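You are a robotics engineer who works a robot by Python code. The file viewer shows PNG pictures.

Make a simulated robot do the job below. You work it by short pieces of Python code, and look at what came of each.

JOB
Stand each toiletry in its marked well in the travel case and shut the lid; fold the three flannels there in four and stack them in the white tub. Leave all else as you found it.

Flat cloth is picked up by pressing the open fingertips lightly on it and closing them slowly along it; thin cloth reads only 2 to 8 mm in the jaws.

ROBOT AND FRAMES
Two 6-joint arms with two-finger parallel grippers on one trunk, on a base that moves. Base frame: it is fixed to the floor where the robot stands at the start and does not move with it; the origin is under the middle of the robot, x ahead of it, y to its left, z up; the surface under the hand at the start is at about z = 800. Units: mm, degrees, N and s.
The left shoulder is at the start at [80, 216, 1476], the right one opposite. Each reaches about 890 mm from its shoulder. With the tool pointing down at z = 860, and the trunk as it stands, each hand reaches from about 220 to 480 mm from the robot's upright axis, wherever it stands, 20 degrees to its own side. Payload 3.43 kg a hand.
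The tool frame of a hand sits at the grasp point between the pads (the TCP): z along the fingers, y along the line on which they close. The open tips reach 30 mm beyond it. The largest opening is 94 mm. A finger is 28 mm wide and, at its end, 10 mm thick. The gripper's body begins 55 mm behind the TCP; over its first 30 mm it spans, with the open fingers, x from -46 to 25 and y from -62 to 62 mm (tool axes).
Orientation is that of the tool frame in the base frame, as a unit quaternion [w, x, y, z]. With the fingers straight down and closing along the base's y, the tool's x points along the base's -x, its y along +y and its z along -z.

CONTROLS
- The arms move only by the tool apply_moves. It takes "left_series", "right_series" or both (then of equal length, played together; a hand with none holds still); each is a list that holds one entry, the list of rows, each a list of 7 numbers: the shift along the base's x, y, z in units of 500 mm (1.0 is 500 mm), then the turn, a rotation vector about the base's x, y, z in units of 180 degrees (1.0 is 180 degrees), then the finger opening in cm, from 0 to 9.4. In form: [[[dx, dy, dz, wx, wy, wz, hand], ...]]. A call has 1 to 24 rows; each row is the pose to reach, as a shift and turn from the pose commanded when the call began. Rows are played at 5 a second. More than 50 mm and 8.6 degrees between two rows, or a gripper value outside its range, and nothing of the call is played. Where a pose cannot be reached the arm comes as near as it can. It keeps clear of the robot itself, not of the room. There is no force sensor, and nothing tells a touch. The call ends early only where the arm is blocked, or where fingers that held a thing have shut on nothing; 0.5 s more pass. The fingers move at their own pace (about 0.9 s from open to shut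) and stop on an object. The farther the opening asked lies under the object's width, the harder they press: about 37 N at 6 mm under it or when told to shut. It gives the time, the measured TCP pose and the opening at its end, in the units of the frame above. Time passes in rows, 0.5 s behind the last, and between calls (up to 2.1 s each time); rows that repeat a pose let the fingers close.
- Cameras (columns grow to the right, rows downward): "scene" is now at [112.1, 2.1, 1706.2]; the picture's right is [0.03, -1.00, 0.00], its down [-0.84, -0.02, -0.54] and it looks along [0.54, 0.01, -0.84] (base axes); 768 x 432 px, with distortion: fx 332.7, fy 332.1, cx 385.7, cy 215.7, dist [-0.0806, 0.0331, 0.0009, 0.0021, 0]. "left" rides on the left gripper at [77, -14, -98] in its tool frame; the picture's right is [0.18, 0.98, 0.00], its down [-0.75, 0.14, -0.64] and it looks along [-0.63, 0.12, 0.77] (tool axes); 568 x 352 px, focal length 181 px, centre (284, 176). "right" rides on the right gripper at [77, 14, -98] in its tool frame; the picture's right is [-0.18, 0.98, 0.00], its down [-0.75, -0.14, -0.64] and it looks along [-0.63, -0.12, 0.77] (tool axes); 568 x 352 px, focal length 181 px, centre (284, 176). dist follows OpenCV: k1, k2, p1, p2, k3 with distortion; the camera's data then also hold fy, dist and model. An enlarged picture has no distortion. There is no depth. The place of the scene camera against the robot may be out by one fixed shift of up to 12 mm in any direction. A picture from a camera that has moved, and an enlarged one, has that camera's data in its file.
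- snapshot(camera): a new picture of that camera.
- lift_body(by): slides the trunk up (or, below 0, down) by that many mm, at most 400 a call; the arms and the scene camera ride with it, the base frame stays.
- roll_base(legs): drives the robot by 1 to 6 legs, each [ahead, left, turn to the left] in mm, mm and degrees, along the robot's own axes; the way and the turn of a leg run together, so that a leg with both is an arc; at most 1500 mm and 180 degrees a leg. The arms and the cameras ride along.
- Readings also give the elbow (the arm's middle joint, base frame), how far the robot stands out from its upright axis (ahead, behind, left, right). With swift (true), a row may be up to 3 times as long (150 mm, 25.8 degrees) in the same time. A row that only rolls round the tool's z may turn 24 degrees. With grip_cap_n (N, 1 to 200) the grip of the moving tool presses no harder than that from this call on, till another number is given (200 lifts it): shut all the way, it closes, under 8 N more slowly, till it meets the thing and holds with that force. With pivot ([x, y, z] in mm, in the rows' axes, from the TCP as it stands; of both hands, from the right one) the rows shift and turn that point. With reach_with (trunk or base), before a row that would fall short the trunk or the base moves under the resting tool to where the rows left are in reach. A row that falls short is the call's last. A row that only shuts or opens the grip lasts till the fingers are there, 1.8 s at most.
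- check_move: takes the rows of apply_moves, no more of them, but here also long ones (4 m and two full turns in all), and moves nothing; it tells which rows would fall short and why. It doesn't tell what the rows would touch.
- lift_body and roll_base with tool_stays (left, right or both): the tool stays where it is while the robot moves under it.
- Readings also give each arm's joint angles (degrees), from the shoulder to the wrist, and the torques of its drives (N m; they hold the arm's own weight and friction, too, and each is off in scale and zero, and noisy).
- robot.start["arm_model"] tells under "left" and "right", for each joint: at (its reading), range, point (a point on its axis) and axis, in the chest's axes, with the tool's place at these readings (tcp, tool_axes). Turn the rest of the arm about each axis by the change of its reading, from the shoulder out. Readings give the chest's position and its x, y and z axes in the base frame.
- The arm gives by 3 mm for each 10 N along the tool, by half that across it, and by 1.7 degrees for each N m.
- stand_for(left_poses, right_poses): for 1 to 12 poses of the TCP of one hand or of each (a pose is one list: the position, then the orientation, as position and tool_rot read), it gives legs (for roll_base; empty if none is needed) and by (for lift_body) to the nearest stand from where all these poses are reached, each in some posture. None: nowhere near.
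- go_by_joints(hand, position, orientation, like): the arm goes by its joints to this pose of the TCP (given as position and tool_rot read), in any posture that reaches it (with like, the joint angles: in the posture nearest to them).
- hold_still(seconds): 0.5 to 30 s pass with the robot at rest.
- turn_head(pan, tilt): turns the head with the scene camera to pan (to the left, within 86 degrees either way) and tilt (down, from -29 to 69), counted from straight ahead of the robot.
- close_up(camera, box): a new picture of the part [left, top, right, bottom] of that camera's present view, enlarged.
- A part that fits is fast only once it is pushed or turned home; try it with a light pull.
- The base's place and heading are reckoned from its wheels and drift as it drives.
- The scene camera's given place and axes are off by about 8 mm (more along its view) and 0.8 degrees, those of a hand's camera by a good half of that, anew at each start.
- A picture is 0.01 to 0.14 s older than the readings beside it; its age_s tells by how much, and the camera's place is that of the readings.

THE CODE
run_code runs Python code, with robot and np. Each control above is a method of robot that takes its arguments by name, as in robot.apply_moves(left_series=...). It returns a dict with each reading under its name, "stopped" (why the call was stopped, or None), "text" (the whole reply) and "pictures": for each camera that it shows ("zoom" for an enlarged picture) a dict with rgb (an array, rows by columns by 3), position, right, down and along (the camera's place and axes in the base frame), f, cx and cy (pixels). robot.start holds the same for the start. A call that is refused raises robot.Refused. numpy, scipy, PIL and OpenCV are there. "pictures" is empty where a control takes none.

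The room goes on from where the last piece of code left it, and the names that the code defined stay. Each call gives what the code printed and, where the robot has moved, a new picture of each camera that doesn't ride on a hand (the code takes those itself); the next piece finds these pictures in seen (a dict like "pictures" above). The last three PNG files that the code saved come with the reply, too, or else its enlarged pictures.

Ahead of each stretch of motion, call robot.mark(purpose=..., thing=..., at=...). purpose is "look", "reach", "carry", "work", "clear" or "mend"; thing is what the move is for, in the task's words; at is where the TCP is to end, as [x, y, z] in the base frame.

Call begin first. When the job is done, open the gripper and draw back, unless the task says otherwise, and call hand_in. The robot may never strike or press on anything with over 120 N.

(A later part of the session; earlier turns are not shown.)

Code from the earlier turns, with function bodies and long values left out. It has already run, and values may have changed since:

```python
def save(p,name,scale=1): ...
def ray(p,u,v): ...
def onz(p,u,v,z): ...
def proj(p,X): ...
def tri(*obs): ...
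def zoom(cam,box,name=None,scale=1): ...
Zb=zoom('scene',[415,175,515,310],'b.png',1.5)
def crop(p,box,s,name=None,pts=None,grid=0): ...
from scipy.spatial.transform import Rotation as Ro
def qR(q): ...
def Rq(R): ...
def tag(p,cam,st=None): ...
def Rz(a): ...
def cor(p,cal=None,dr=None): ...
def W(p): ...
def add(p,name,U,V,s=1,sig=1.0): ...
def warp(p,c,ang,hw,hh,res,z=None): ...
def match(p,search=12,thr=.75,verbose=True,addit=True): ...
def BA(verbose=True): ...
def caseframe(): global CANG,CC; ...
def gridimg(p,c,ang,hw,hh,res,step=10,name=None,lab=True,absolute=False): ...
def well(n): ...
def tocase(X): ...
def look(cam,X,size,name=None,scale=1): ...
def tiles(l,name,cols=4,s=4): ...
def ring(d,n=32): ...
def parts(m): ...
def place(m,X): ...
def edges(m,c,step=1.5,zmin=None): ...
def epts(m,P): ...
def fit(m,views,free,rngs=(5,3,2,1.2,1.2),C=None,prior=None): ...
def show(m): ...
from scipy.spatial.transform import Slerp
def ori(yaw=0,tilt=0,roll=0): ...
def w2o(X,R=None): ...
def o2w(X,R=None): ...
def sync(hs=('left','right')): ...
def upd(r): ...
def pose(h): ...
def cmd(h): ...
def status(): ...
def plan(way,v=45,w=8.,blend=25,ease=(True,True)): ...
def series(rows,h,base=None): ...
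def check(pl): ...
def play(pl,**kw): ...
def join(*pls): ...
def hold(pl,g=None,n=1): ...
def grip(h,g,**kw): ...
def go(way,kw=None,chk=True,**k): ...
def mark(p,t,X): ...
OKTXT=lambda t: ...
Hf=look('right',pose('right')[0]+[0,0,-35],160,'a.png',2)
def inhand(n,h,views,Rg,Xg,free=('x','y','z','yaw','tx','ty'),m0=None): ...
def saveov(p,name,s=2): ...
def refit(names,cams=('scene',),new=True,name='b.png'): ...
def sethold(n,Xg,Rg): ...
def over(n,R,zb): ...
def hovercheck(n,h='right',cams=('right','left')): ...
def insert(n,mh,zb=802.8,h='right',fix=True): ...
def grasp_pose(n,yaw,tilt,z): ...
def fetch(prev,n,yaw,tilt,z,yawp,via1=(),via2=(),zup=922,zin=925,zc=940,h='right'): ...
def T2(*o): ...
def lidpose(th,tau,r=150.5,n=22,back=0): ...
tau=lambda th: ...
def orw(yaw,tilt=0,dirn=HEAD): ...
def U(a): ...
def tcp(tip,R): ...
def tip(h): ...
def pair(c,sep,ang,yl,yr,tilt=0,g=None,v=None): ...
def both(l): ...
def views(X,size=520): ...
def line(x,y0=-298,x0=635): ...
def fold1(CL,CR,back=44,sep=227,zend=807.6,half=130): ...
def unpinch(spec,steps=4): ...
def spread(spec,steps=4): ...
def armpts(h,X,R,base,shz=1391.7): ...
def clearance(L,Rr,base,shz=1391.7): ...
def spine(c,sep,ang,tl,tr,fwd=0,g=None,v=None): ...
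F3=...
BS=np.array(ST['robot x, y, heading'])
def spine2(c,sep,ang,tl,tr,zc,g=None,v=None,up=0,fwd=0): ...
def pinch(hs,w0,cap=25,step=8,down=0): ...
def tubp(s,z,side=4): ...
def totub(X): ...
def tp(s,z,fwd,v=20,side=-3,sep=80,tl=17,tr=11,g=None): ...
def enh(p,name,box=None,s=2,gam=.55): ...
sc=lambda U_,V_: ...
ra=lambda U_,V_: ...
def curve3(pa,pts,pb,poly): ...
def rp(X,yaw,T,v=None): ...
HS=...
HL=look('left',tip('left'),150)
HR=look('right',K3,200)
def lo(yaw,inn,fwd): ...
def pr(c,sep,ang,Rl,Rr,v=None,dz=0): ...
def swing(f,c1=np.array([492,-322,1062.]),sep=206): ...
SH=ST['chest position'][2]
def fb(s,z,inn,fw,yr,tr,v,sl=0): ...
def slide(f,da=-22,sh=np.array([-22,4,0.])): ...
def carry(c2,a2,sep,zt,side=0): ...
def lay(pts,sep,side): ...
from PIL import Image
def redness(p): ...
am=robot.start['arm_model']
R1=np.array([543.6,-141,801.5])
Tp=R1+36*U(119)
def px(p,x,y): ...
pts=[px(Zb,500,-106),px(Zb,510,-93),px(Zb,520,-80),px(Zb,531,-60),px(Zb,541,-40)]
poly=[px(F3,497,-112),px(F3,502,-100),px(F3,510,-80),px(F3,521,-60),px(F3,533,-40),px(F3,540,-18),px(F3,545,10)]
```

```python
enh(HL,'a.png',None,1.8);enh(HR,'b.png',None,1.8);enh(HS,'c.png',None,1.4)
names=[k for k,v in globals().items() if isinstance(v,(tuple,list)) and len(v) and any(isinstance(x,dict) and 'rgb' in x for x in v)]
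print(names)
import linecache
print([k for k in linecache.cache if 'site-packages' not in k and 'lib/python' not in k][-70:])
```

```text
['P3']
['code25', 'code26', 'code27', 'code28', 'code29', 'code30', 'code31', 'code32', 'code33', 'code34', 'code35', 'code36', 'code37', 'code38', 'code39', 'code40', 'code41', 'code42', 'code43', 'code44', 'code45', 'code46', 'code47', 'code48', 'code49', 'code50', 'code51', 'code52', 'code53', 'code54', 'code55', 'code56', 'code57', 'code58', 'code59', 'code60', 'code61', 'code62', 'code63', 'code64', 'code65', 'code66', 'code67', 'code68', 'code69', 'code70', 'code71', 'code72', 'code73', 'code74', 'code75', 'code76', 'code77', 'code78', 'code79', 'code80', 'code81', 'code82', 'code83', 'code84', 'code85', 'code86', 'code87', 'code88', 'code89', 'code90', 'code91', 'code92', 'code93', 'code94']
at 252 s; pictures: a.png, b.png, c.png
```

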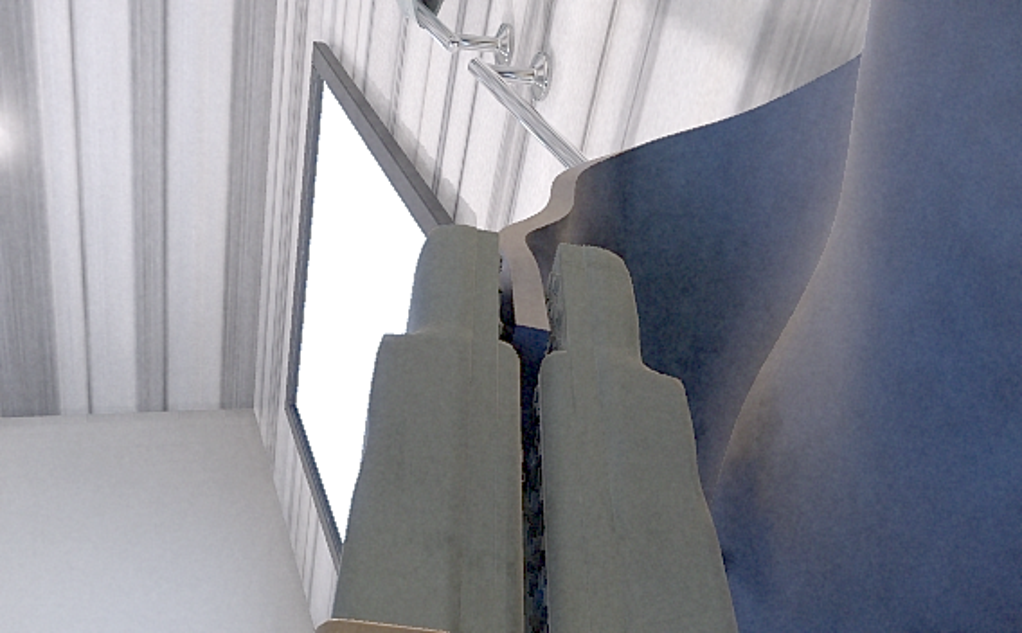

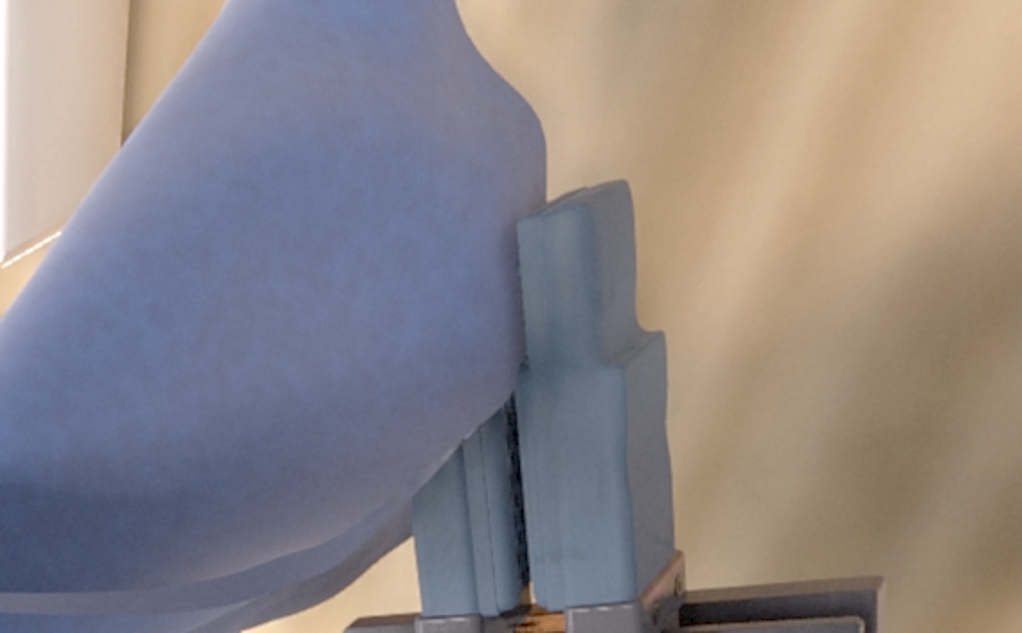

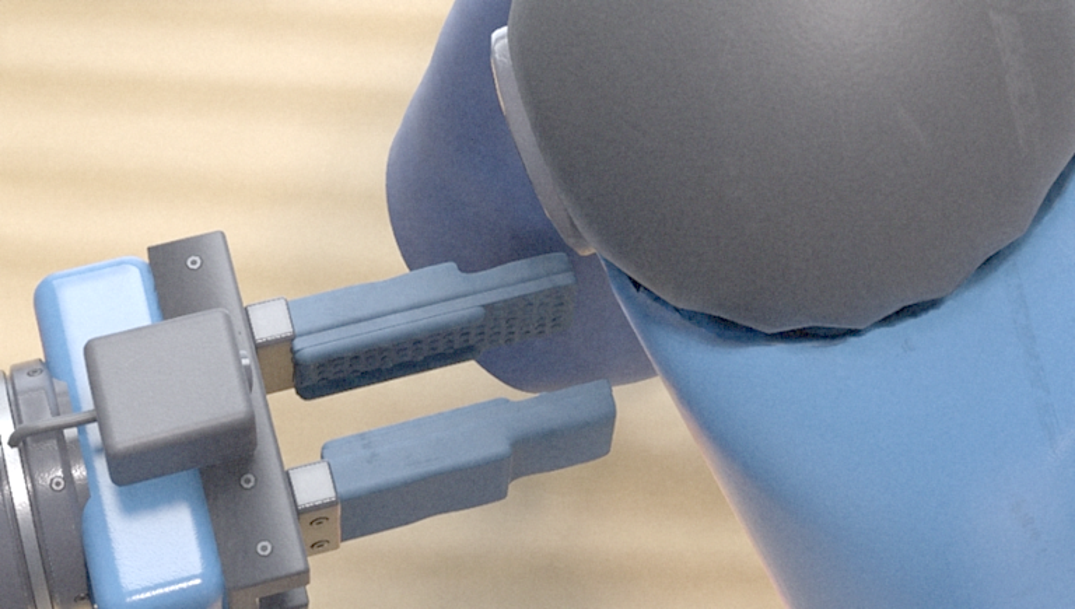

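```python
R1=np.array([543.6,-141,803.6]);eR,bR=U(74),U(164)
gR=R1+14*eR+27*bR;gR[2]=801.5;RP=ori(74)
way={'left':[(tcp([660,-300,925],ori(-45,8)),ori(-45,8),40),(tcp([575,-185,900],ori(25,0)),ori(25,0),40),(tcp(gR+[0,0,42],RP),RP,40)]}
pl=plan(way,v=45,w=14,blend=40)
t=check(pl);print(len(pl['left']),t)
print([clearance(q,(cmd('right')[0],cmd('right')[1]),BS,SH) for q in pl['left'][::3]])
if OKTXT(t):
    mark('reach','red flannel',tcp(gR,RP));play(pl,swift=True);status()
    Pl=look('left',R1+20*eR+25*bR,200);enh(Pl,'a.png',None,2,.8)
    gridimg(W(Pl),np.array([520,-115,803.6]),0,60,55,.13,10,'b.png',absolute=True)
```

```text
14 every row is in reach
[{'gap': 124, 'D': (568, 555), 'j5': (90, 95)}, {'gap': 192, 'D': (531, 555), 'j5': (99, 95)}, {'gap': 254, 'D': (502, 555), 'j5': (103, 95)}, {'gap': 315, 'D': (490, 555), 'j5': (104, 95)}, {'gap': 333, 'D': (495, 555), 'j5': (97, 95)}]
left [ 521.2 -120.1  873.4] err [-0.3  0.  -0.1] [-0.1 -0.1  0.2] w 40.0 j [12.2, -3.7, 0.0, 99.7, 0.2, -95.9, 59.3]
right [ 717.  -556.7  960. ] err [-0.5  0.3  0.8] [ 0.1 -0.  -0.1] w 22.2 j [-2.0, 19.5, 0.0, 84.7, 10.7, -95.7, -86.7]
t 255.4 chest [128.8, -423.0, 1446.4]
at 255 s; pictures: scene, a.png, b.png
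```

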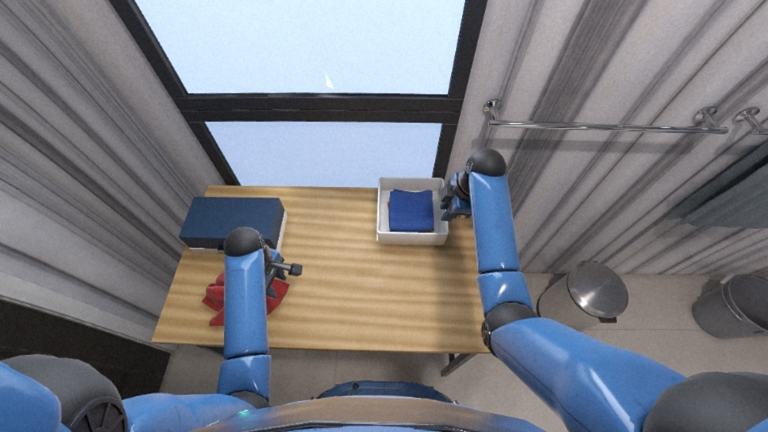

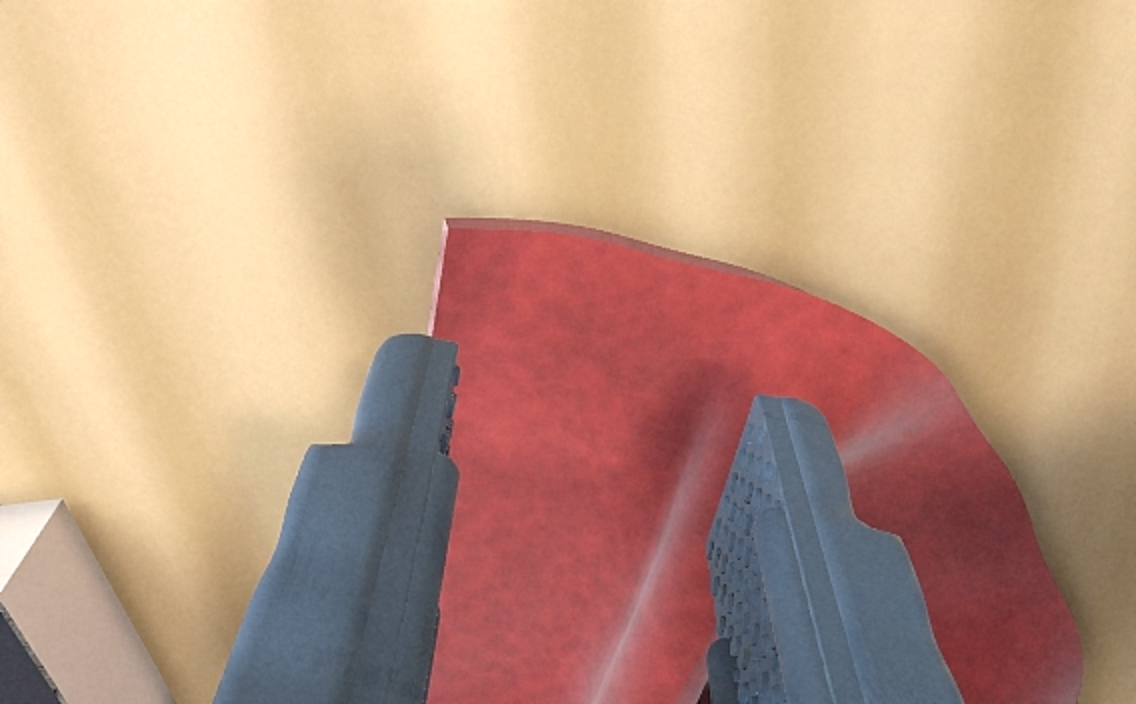

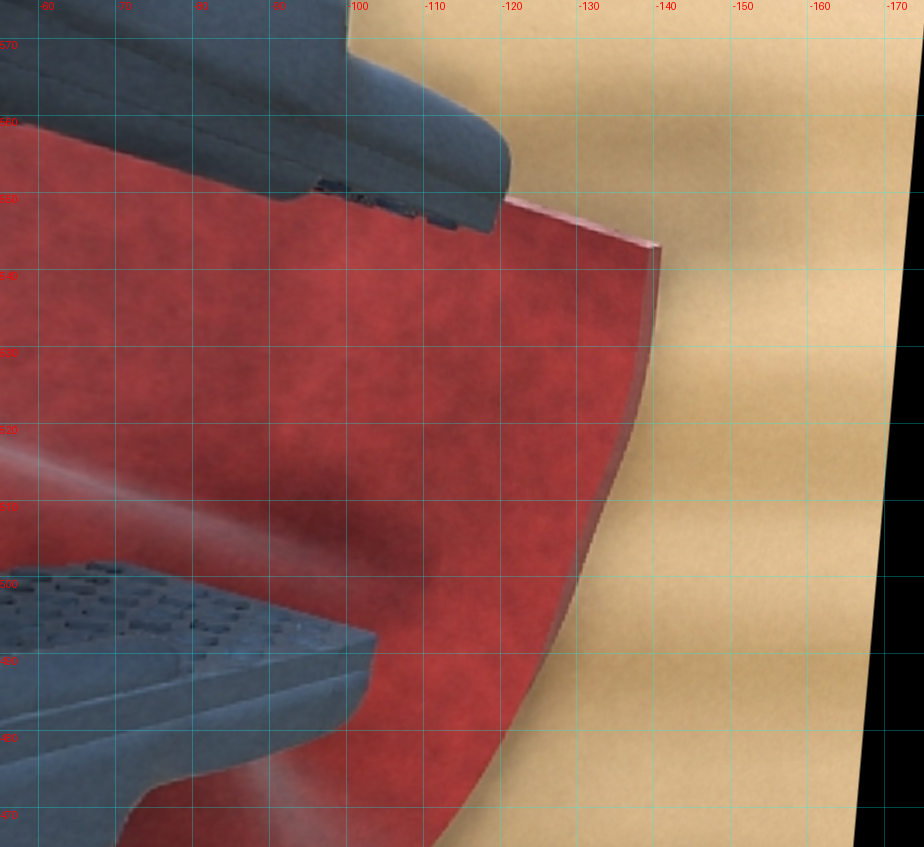

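```python
Ps=look('scene',[505,-115,806],150);enh(Ps,'a.png',None,1.6,.8)
gridimg(W(Ps),np.array([505,-115,803.6]),0,60,65,.15,10,'b.png',absolute=True)
gridimg(W(Zb),np.array([505,-115,803.6]),0,60,65,.15,10,'c.png',absolute=True)
def edge_pts(p,n=14):
    a=p['rgb'].astype(float);return a
# side edge: outline picks in the hand picture (x2) against the outline in the first head picture
pts=[(447,218),(520,219),(600,229),(680,249),(760,271),(840,303),(900,336),(945,376),(1010,468)]
poly=[px(Zb,x,y) for x,y in[(544,-141.5),(530,-139),(520,-136.5),(500,-129.5),(488,-125.5),(478,-121),(468,-114),(460,-104),(442,-78)]]
for q in curve3(Pl,[(u/2,v/2) for u,v in pts],Zb,poly): print(q)
```

```text
(array([ 542.6, -141.3,  804.6]), 0.1)
(array([ 531.1, -139.3,  802.5]), 0.0)
(array([ 518.4, -136. ,  801.2]), 0.1)
(array([ 505.4, -131.4,  801. ]), 0.1)
(array([ 492.1, -126.9,  802. ]), 0.0)
(array([ 478.9, -121.5,  805.1]), 0.0)
(array([ 468.3, -114.4,  805. ]), 0.0)
(array([ 463.5, -112.8,  816.9]), 0.0)
(array([ 463.4, -116.6,  849.3]), 0.0)
at 255 s; pictures: a.png, b.png, c.png
```

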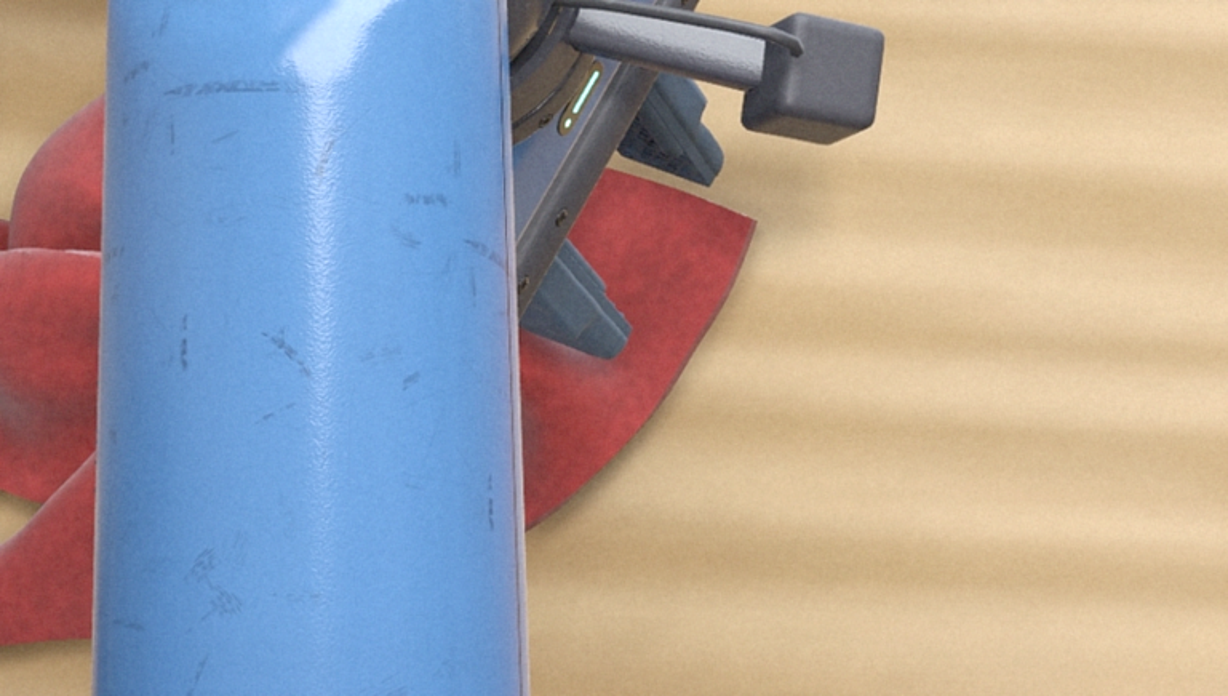

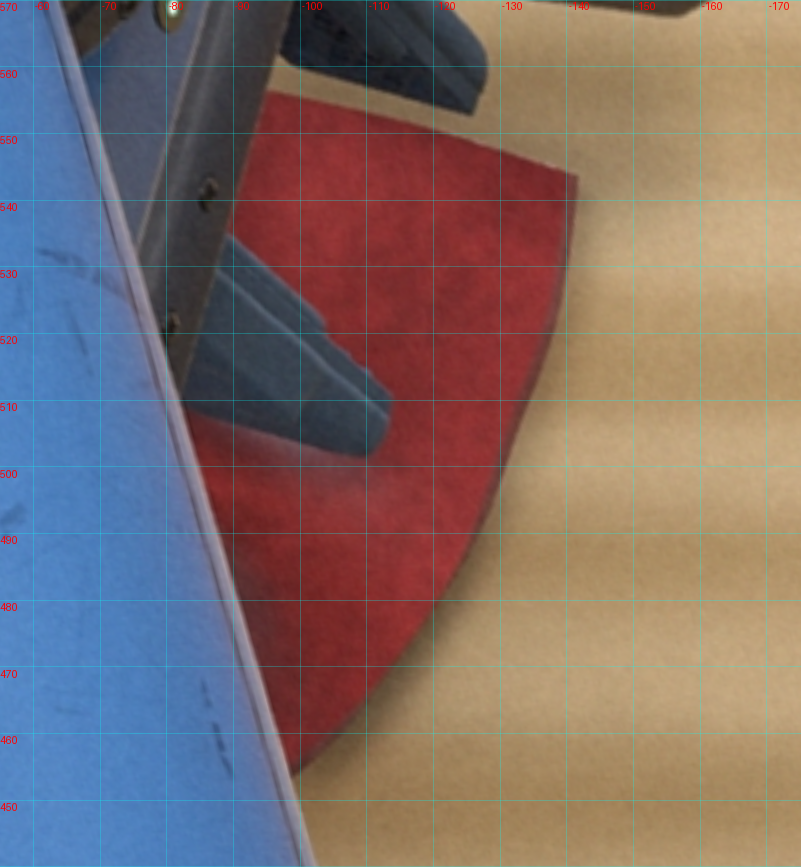

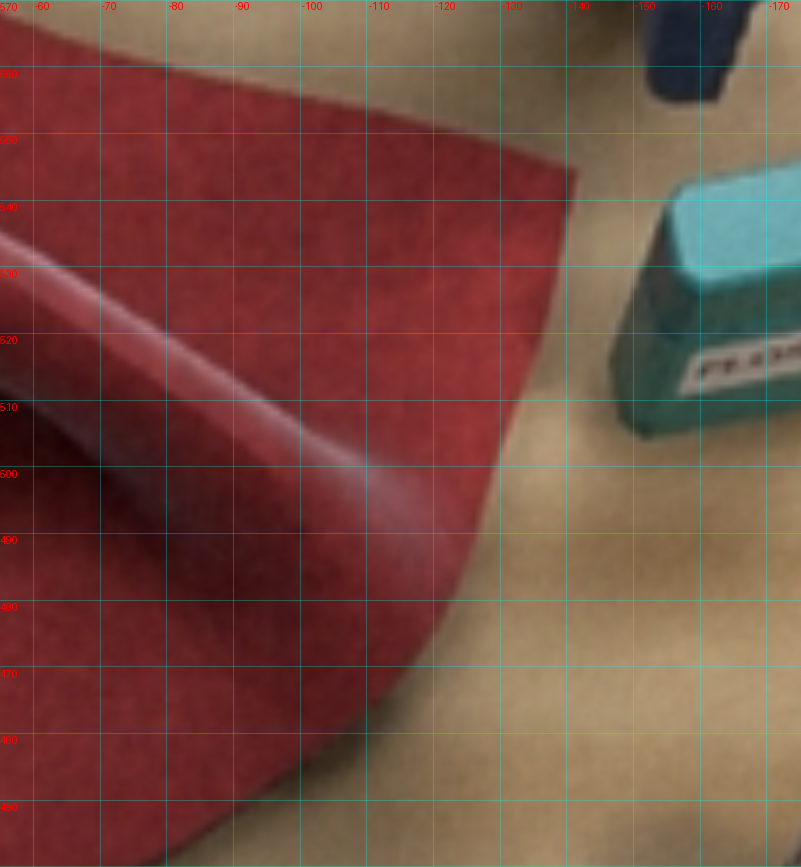

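```python
R1=np.array([543.0,-140.6,803.6]);gR=R1+14*eR+27*bR;gR[2]=801.5
mark('reach','red flannel',tcp(gR,RP))
go({'left':[(tcp(gR+[0,0,7],RP),RP,None,22),(tcp(gR,RP),RP,None,6)]},blend=2);status()
Pl=look('left',tip('left'),130);enh(Pl,'a.png',None,1.8,.8)
```

```text
left [ 521.2 -120.1  833.7] err [ 0.3 -0.4  2.2] [-0.  -0.2  0.2] w 40.0 j [12.2, -3.1, 0.0, 91.8, 0.1, -88.6, 59.2]
right [ 716.5 -556.9  960.3] err [-1.   0.1  1.1] [ 0.1 -0.  -0.1] w 22.2 j [-2.0, 19.5, 0.0, 84.7, 10.7, -95.6, -86.7]
t 256.6 chest [128.0, -423.3, 1446.5]
at 257 s; pictures: scene, a.png
```

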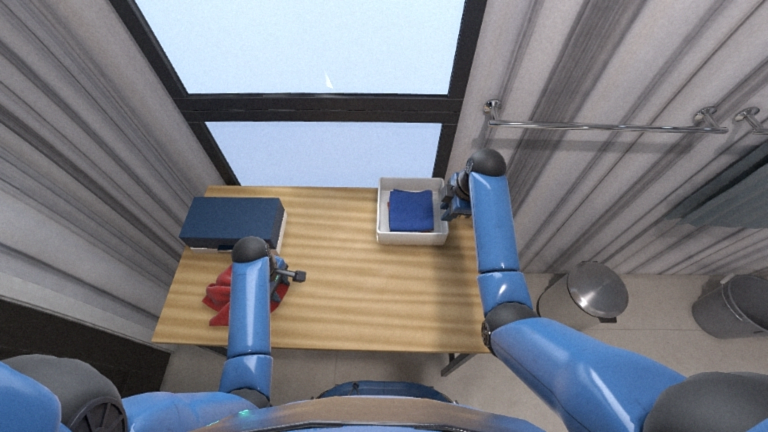

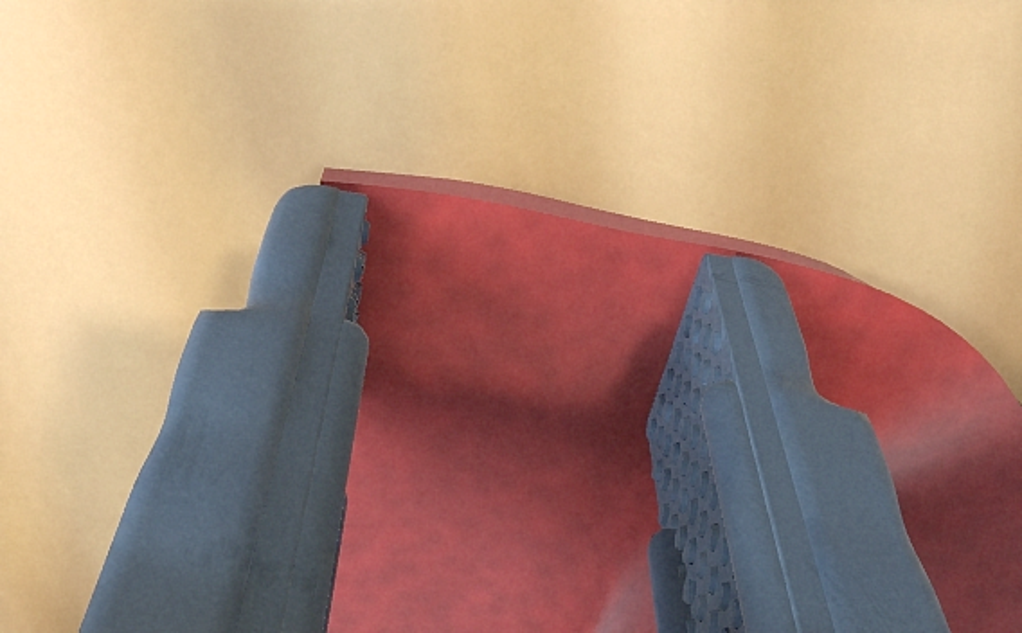

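```python
pinch(['left'],40);status()
Pl=look('left',tip('left'),130);enh(Pl,'a.png',None,1.8,.8)
Ps=look('scene',[515,-115,806],150);enh(Ps,'b.png',None,1.4,.8)
```

```text
left [ 521.8 -120.   833.6] err [ 0.9 -0.3  2.4] [-0.2 -0.1  0.1] w 4.2 j [12.3, -3.1, 0.0, 91.8, 0.2, -88.6, 59.1]
right [ 716.7 -556.9  960.2] err [-0.8  0.1  1. ] [ 0.1 -0.  -0.1] w 22.2 j [-2.0, 19.5, 0.0, 84.7, 10.7, -95.7, -86.7]
t 259.4 chest [128.4, -423.2, 1446.4]
at 259 s; pictures: scene, a.png, b.png
```

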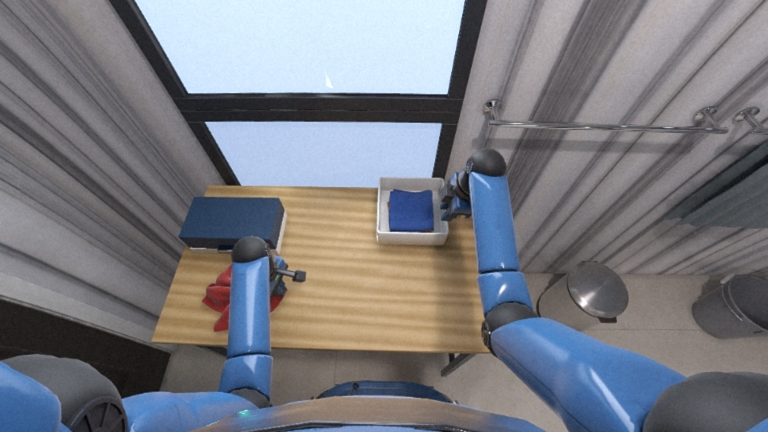

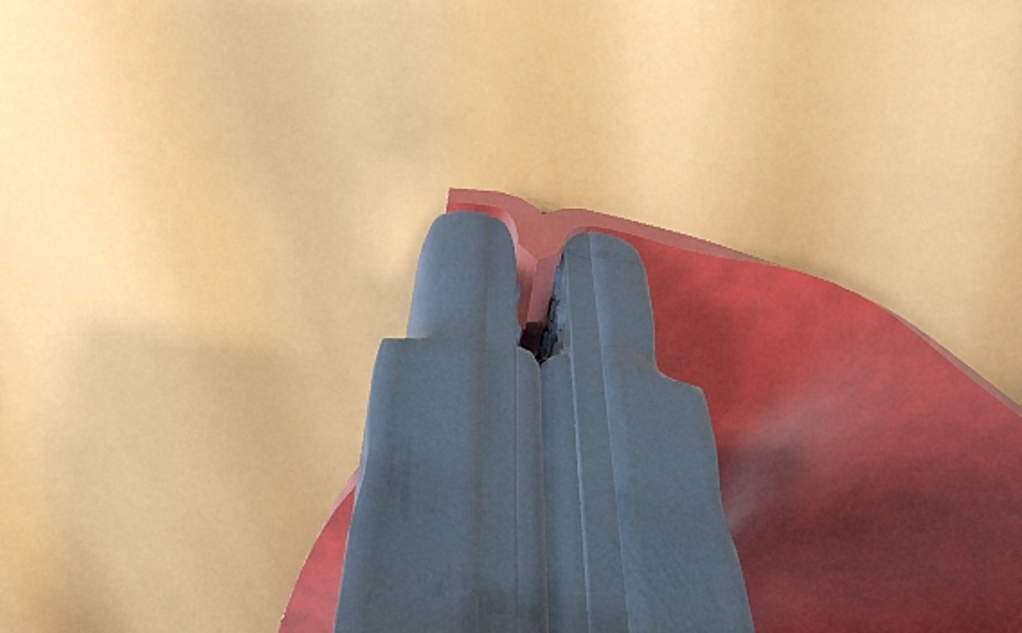

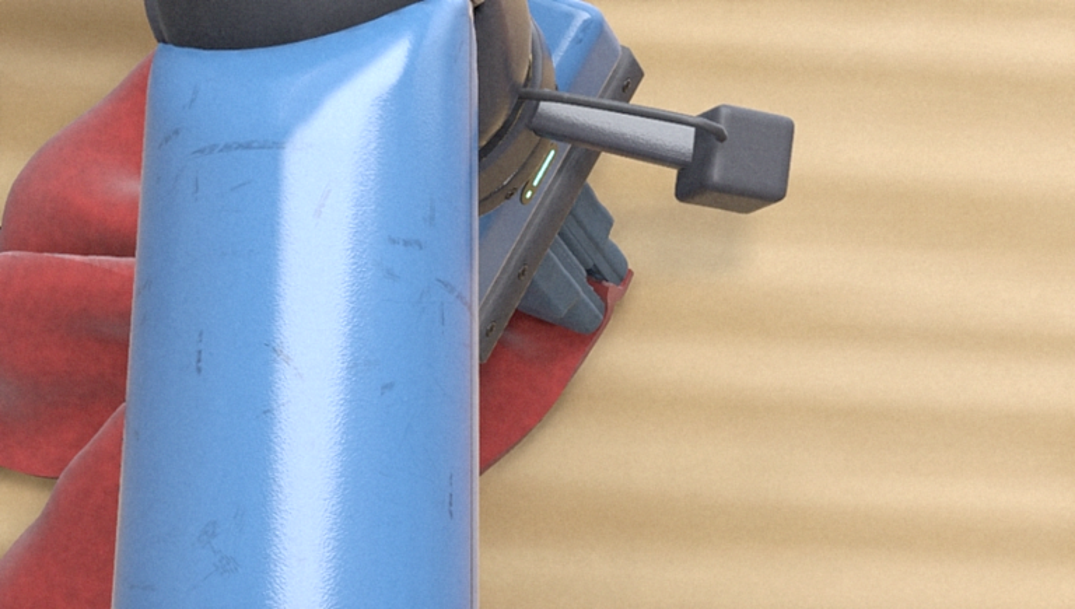

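```python
def L_(X,yaw,T,v=None): return rp(np.array(X,float),yaw,T,v)
RRr=ori(80,58)
XR0,RR0=cmd('right')
sl=Slerp([0,1],Ro.concatenate([RR0,RRr]));XR1=tcp([565,-535,955],RRr)
Rw=lambda f:(XR0+(XR1-XR0)*f,sl(f),26)
way={'left':[L_([523,-123,860],70,0,25),L_([545,-165,985],25,12,38),L_([585,-265,1105],-40,32,38),L_([600,-335,1150],-87.4,42,30)],
     'right':[Rw(.05),Rw(.35),Rw(.75),Rw(1)]}
pl=plan(way,w=11,blend=35);t=check(pl);print(len(pl['left']),t)
print([clearance(a,b,BS,SH) for a,b in list(zip(pl['left'],pl['right']))[::3]+[(pl['left'][-1],pl['right'][-1])]])
if OKTXT(t):
    mark('work','red flannel',way['left'][-1][0]);play(pl,swift=True);status()
    P3=views([590,-335,960],520)
```

```text
19 every row is in reach
[{'gap': 334, 'D': (519, 554), 'j5': (90, 96)}, {'gap': 334, 'D': (458, 541), 'j5': (101, 96)}, {'gap': 333, 'D': (388, 520), 'j5': (108, 97)}, {'gap': 321, 'D': (342, 506), 'j5': (109, 98)}, {'gap': 300, 'D': (312, 497), 'j5': (109, 98)}, {'gap': 275, 'D': (305, 493), 'j5': (108, 99)}, {'gap': 260, 'D': (307, 492), 'j5': (106, 100)}, {'gap': 260, 'D': (307, 492), 'j5': (106, 100)}]
left [ 580.4 -336.  1172.2] err [ 0.4 -0.1 -0.1] [ 0.2 -0.2  0.4] w 4.2 j [-32.3, 4.4, 0.0, 139.9, -22.2, -105.7, -71.2]
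right [ 560.4 -560.2  971.7] err [-0.1 -0.2  0.8] [-0.1  0.   0.1] w 26.2 j [19.7, -5.0, 0.0, 101.4, 58.5, -99.3, -88.3]
t 263.7 chest [129.0, -422.9, 1446.4]
at 265 s; pictures: scene, a.png, b.png, c.png
```

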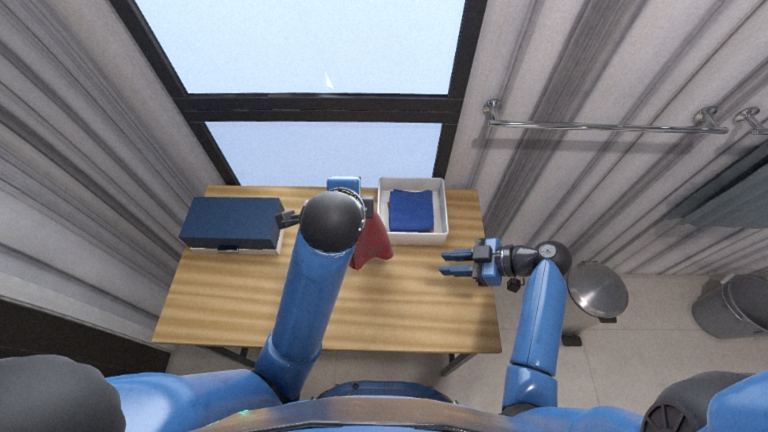

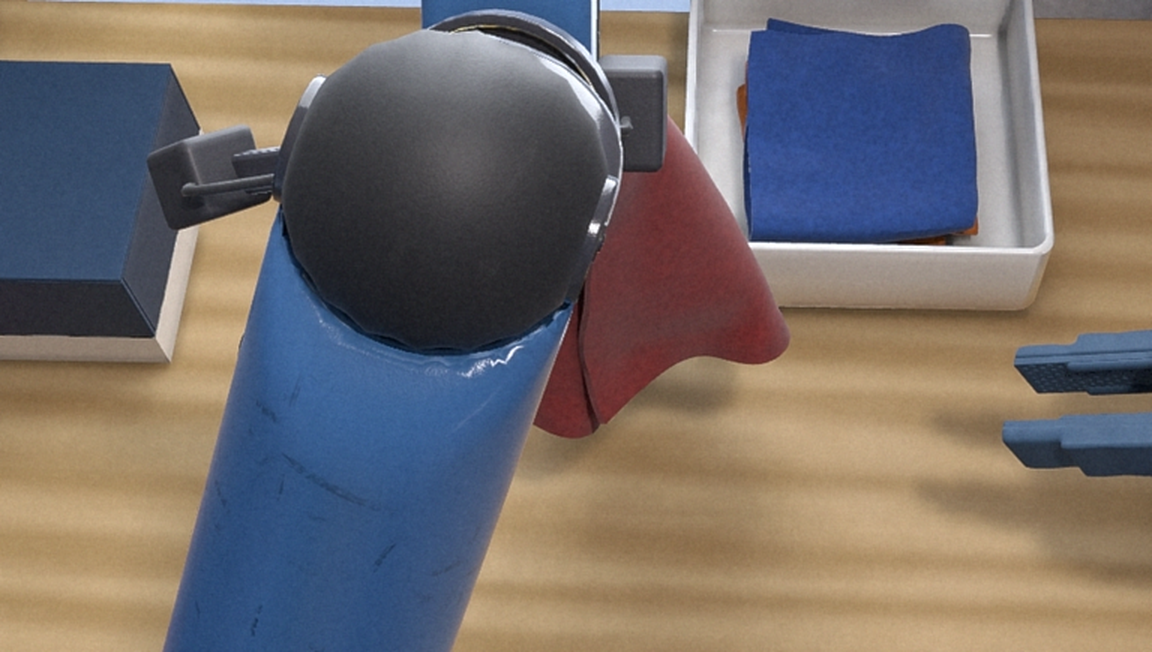

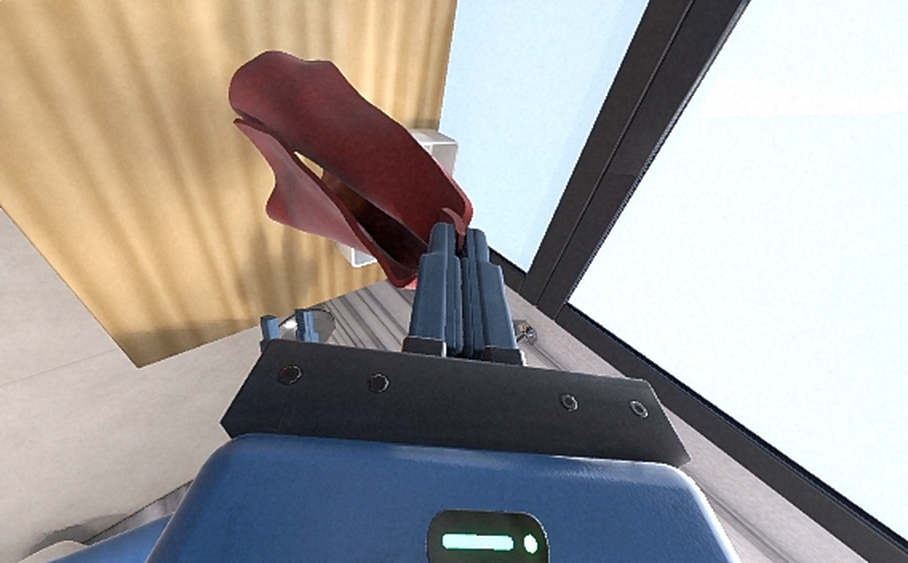

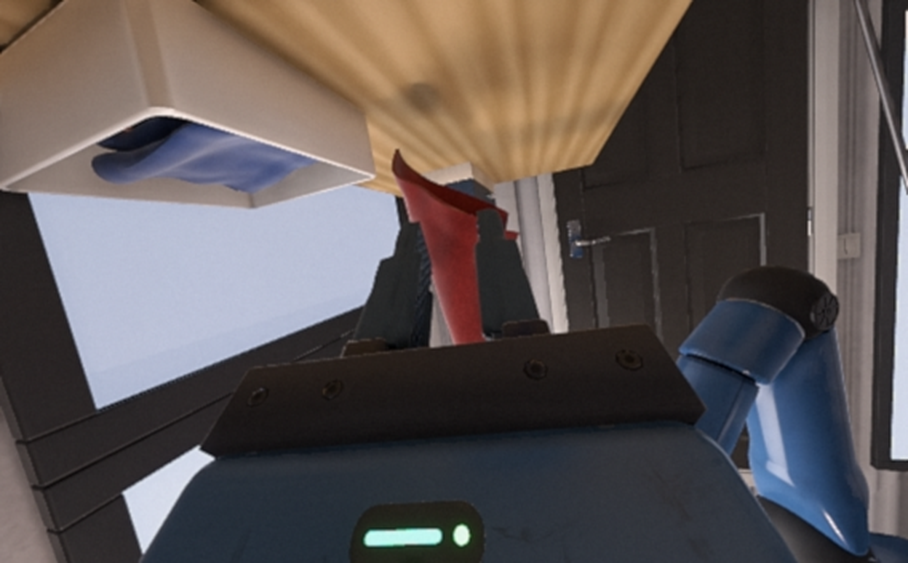

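```python
HL=tag(zoom('left',[110,15,330,200],None,1),'left');enh(HL,'a.png',None,2.2,.7)
HR=tag(zoom('right',[200,75,380,225],None,1),'right');enh(HR,'b.png',None,2.2,.7)
HS=look('scene',[570,-360,950],220);enh(HS,'c.png',None,1.6,.7)
print(HL['rgb'].shape,HR['rgb'].shape,HS['rgb'].shape,W(HL)['position'],W(HR)['position'])
```

```text
(352, 568, 3) (352, 568, 3) (435, 768, 3) [ 500.12397879 -259.64604999 1233.36389733] [ 525.70729562 -677.02740278  957.9010719 ]
at 268 s; pictures: a.png, b.png, c.png
```

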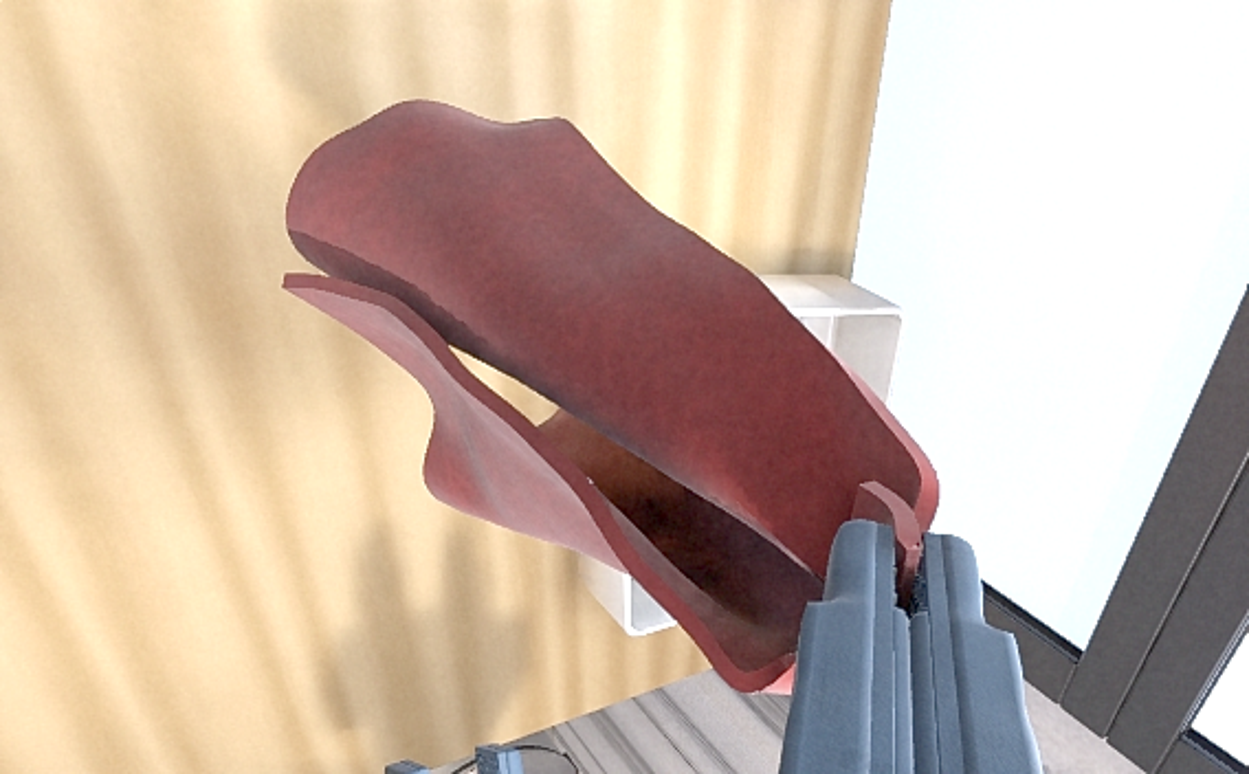

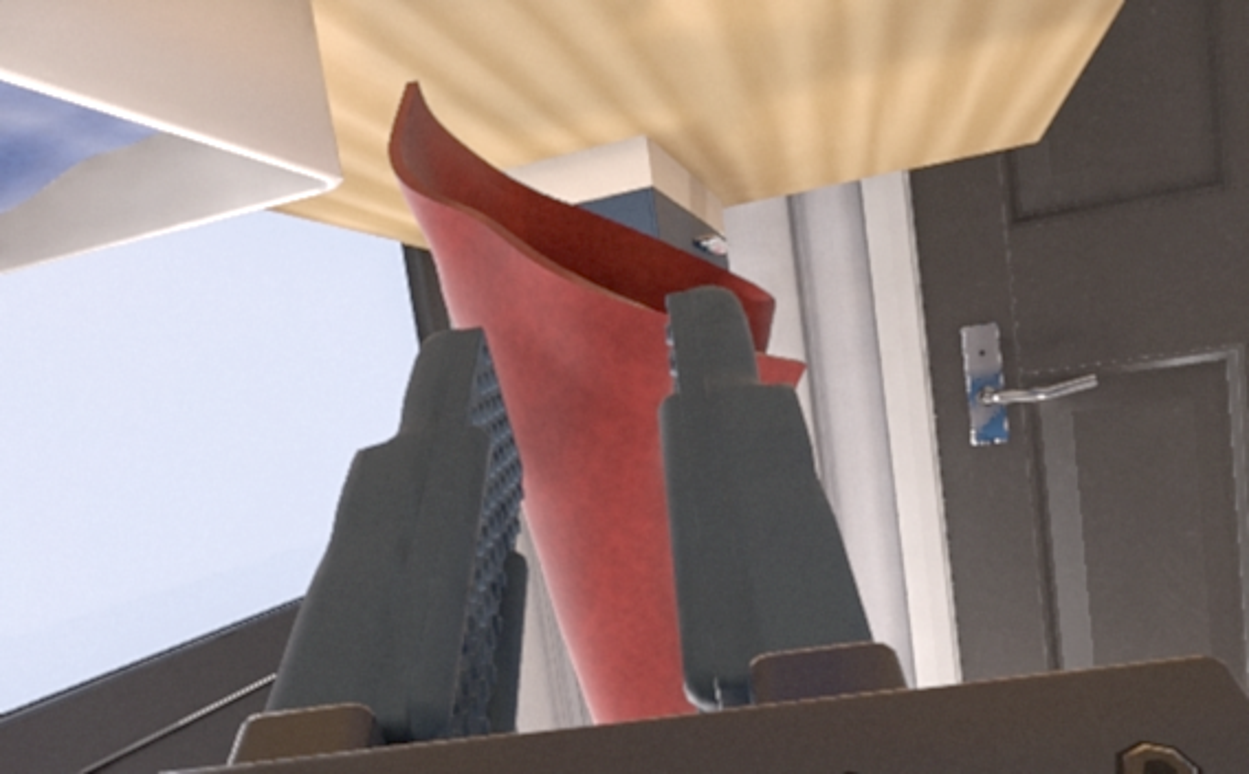

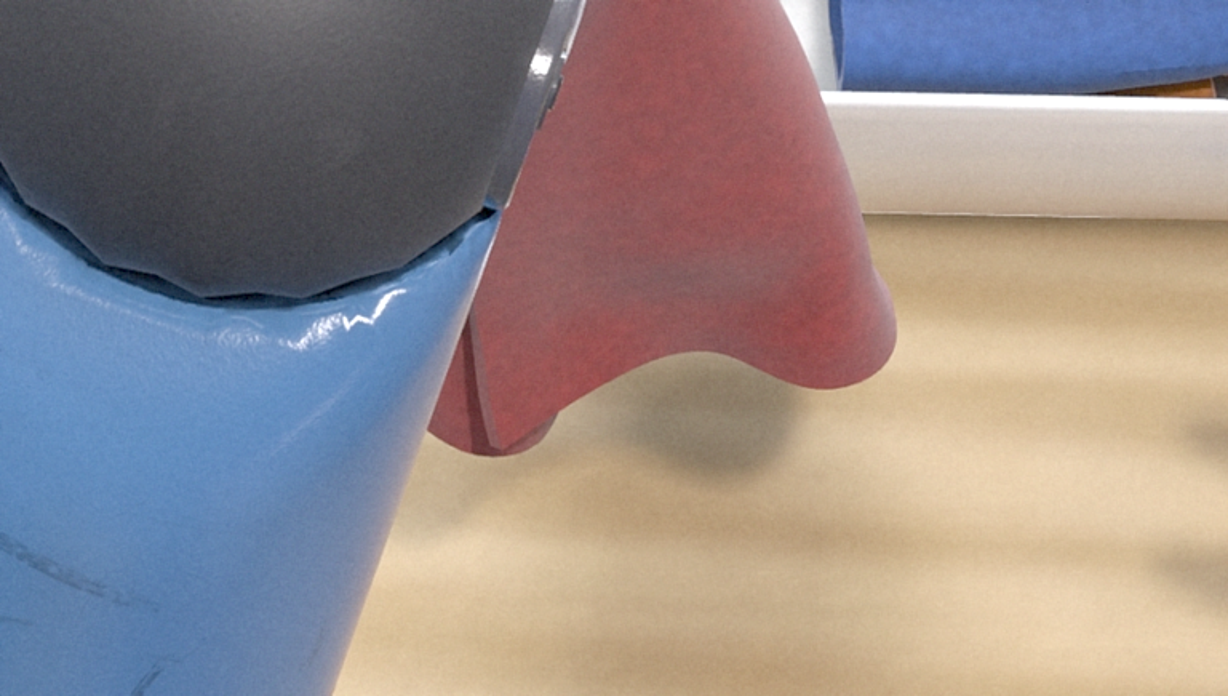

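```python
K,e=T2((HL,284,287,2.2),(HR,805,365,2.2),(HS,496,449,1.6));print('K',K,e)
print(T2((HL,284,287,2.2),(HS,496,449,1.6)),T2((HR,805,365,2.2),(HS,496,449,1.6)))
# bottom edge from K: head picture against right picture
polyR=[(805,365),(757,353),(668,313),(600,289),(540,258),(480,217),(420,190),(395,165),(390,140),(412,82)]
pts=[(520,436),(560,410),(600,385),(650,358),(700,351),(750,362),(800,385),(850,386),(890,355)]
print('bottom');[print(q) for q in curve3(HS,[(u/1.6,v/1.6) for u,v in pts],HR,[(u/2.2,v/2.2) for u,v in polyR])]
polyL=[(284,287),(330,315),(380,350),(420,383),(435,410),(425,470),(440,500),(480,520)]
print('bottom/L');[print(q) for q in curve3(HS,[(u/1.6,v/1.6) for u,v in pts],HL,[(u/2.2,v/2.2) for u,v in polyL])]
# edge E1
polyS=[(496,449),(485,405),(478,360),(474,315)]
print('E1');[print(q) for q in curve3(HS,[(u/1.6,v/1.6) for u,v in polyS],HL,[(u/2.2,v/2.2) for u,v in [(285,281),(330,284),(385,303),(430,340),(470,385),(540,440),(590,495),(625,560),(680,625),(740,685)]])]
# other lobe
print('lobe',T2((HS,490,456,1.6),(HL,287,215,2.2)),T2((HR,773,302,2.2),(HL,288,200,2.2)))
print('low corner',T2((HR,412,82,2.2),(HL,560,120,2.2)))
print(tip('left'))
```

```text
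K [ 542.42331818 -336.2646053   955.89752695] [3.0, 0.7, 2.8]
(array([ 540.83703931, -335.75699987,  962.00171552]), [2.5, 2.5]) (array([ 541.98635792, -333.69307971,  954.9954981 ]), [0.5, 0.5])
bottom
(array([ 545.5, -338.8,  953.9]), 0.1)
(array([ 554.5, -347. ,  949.9]), 0.0)
(array([ 564.1, -355.3,  944.1]), 0.1)
(array([ 575.7, -366.1,  936.1]), 0.1)
(array([ 579.4, -377.9,  933.4]), 0.1)
(array([ 577.1, -390.3,  934.4]), 0.0)
(array([ 569.9, -403. ,  938.7]), 0.0)
(array([ 571. , -415. ,  937.4]), 0.1)
(array([ 582.8, -424.3,  930.9]), 0.1)
bottom/L
(array([ 544.2, -339.1,  956.9]), 0.1)
(array([ 553.7, -347.1,  951.5]), 0.1)
(array([ 562.5, -355.6,  947.4]), 0.1)
(array([ 572.9, -366.5,  942.3]), 0.1)
(array([ 581.7, -377.7,  928.7]), 0.0)
(array([ 588.4, -389.4,  909.6]), 0.0)
(array([ 596.8, -401.7,  878.9]), 0.0)
(array([ 597.6, -414.8,  878.5]), 0.0)
(array([ 583.8, -424.3,  928.7]), 0.1)
E1
(array([ 542.1, -335.3,  958.6]), 2.3)
(array([ 543.8, -332.3,  974.6]), 0.0)
(array([ 550.7, -330.5,  983.5]), 0.1)
(array([ 556.3, -329.9,  995.6]), 0.0)
lobe (array([ 554.19957804, -328.52032089,  920.72965599]), [0.2, 0.2]) (array([ 552.56728087, -322.34553562,  931.00987703]), [1.0, 1.0])
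low corner (array([ 685.27761043, -302.82574062,  816.59557844]), [0.7, 0.7])
[ 600.47406081 -334.84408951 1149.97907109]
at 268 s; pictures: none, as the robot has not moved
```

```python
K0=np.array([542,-335,956.]);tL=tip('left');XL,RL=cmd('left')
def present(T,D,roll=0,extra=0):
    Q=Ro.from_euler('z',D,degrees=True);R=Q*orw(-87.4,42+extra)*Ro.from_euler('z',roll,degrees=True)
    return (tcp(T,R),R,None),np.array(T)+Q.apply(K0-tL)
# sign of the roll that lowers the pinched edge
for roll in(-15,15):
    print(roll,(RL*Ro.from_euler('z',roll,degrees=True)).apply([-1,0,0]).round(2))
for T,D in[([675,-215,1120],55),([690,-215,1120],60),([660,-200,1120],60),([690,-200,1120],65),([640,-230,1120],50)]:
    L,Kn=present(np.array(T,float),D,12)
    RG=ori(-44+D,78);dG=RG.apply([0,0,1]);tG=Kn+[0,0,14]+20*dG
    Rm=ori(45,42)
    way={'left':[present((tL+np.array(T))/2+[0,0,10],D/2,6)[0],L,L,L],'right':[(tcp([540,-430,945],Rm),Rm,26),(tcp(tG-130*dG+[0,-20,0],ori(-34+D,62)),ori(-34+D,62)),(tcp(tG-50*dG,RG),RG),(tcp(tG,RG),RG)]}
    pl=plan(way);print(T,D,Kn.round(),clearance(L,way['right'][-1],BS,SH),len(pl['left']),check(pl)[:420]);print()
```

```text
-15 [ 0.24 -0.96  0.17]
15 [-0.15 -0.97 -0.17]
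[675, -215, 1120] 55 [ 642. -263.  926.] {'gap': 50, 'D': (445, 608), 'j5': (112, 45)} 14 right hand would fall short: row 11, 12, 13, 14 (row 11: the arm would meet the robot's body; short by 26.0 mm and 6.0 degrees; another posture of the arm reaches the last pose; with reach_with the robot looks for a place from which the rows are in reach)

[690, -215, 1120] 60 [ 661. -266.  926.] {'gap': 65, 'D': (471, 606), 'j5': (113, 35)} 14 every row is in reach

[660, -200, 1120] 60 [ 631. -251.  926.] {'gap': 50, 'D': (439, 602), 'j5': (115, 40)} 14 right hand would fall short: row 11, 12, 13 (row 11: the arm would meet the robot's body; short by 13.0 mm and 3.0 degrees; another posture of the arm reaches the last pose; with reach_with the robot looks for a place from which the rows are in reach)

[690, -200, 1120] 65 [ 665. -253.  926.] {'gap': 70, 'D': (479, 608), 'j5': (115, 29)} 14 every row is in reach

[640, -230, 1120] 50 [ 603. -275.  926.] {'gap': 34, 'D': (407, 598), 'j5': (113, 55)} 15 right hand would fall short: row 10, 11, 12, 13, 14, 15 (row 10: the arm would meet the robot's body; short by 17.0 mm and 4.0 degrees; no clear posture reaches the last pose from here; it does with the base 0.0 mm ahead and 100.0 to the left; it does with the tool turned by [1.0, 11.0, 10.0] degrees about the base axes; with reach_with the robot looks for a place from which the rows are in reach)
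at 268 s; pictures: scene
```

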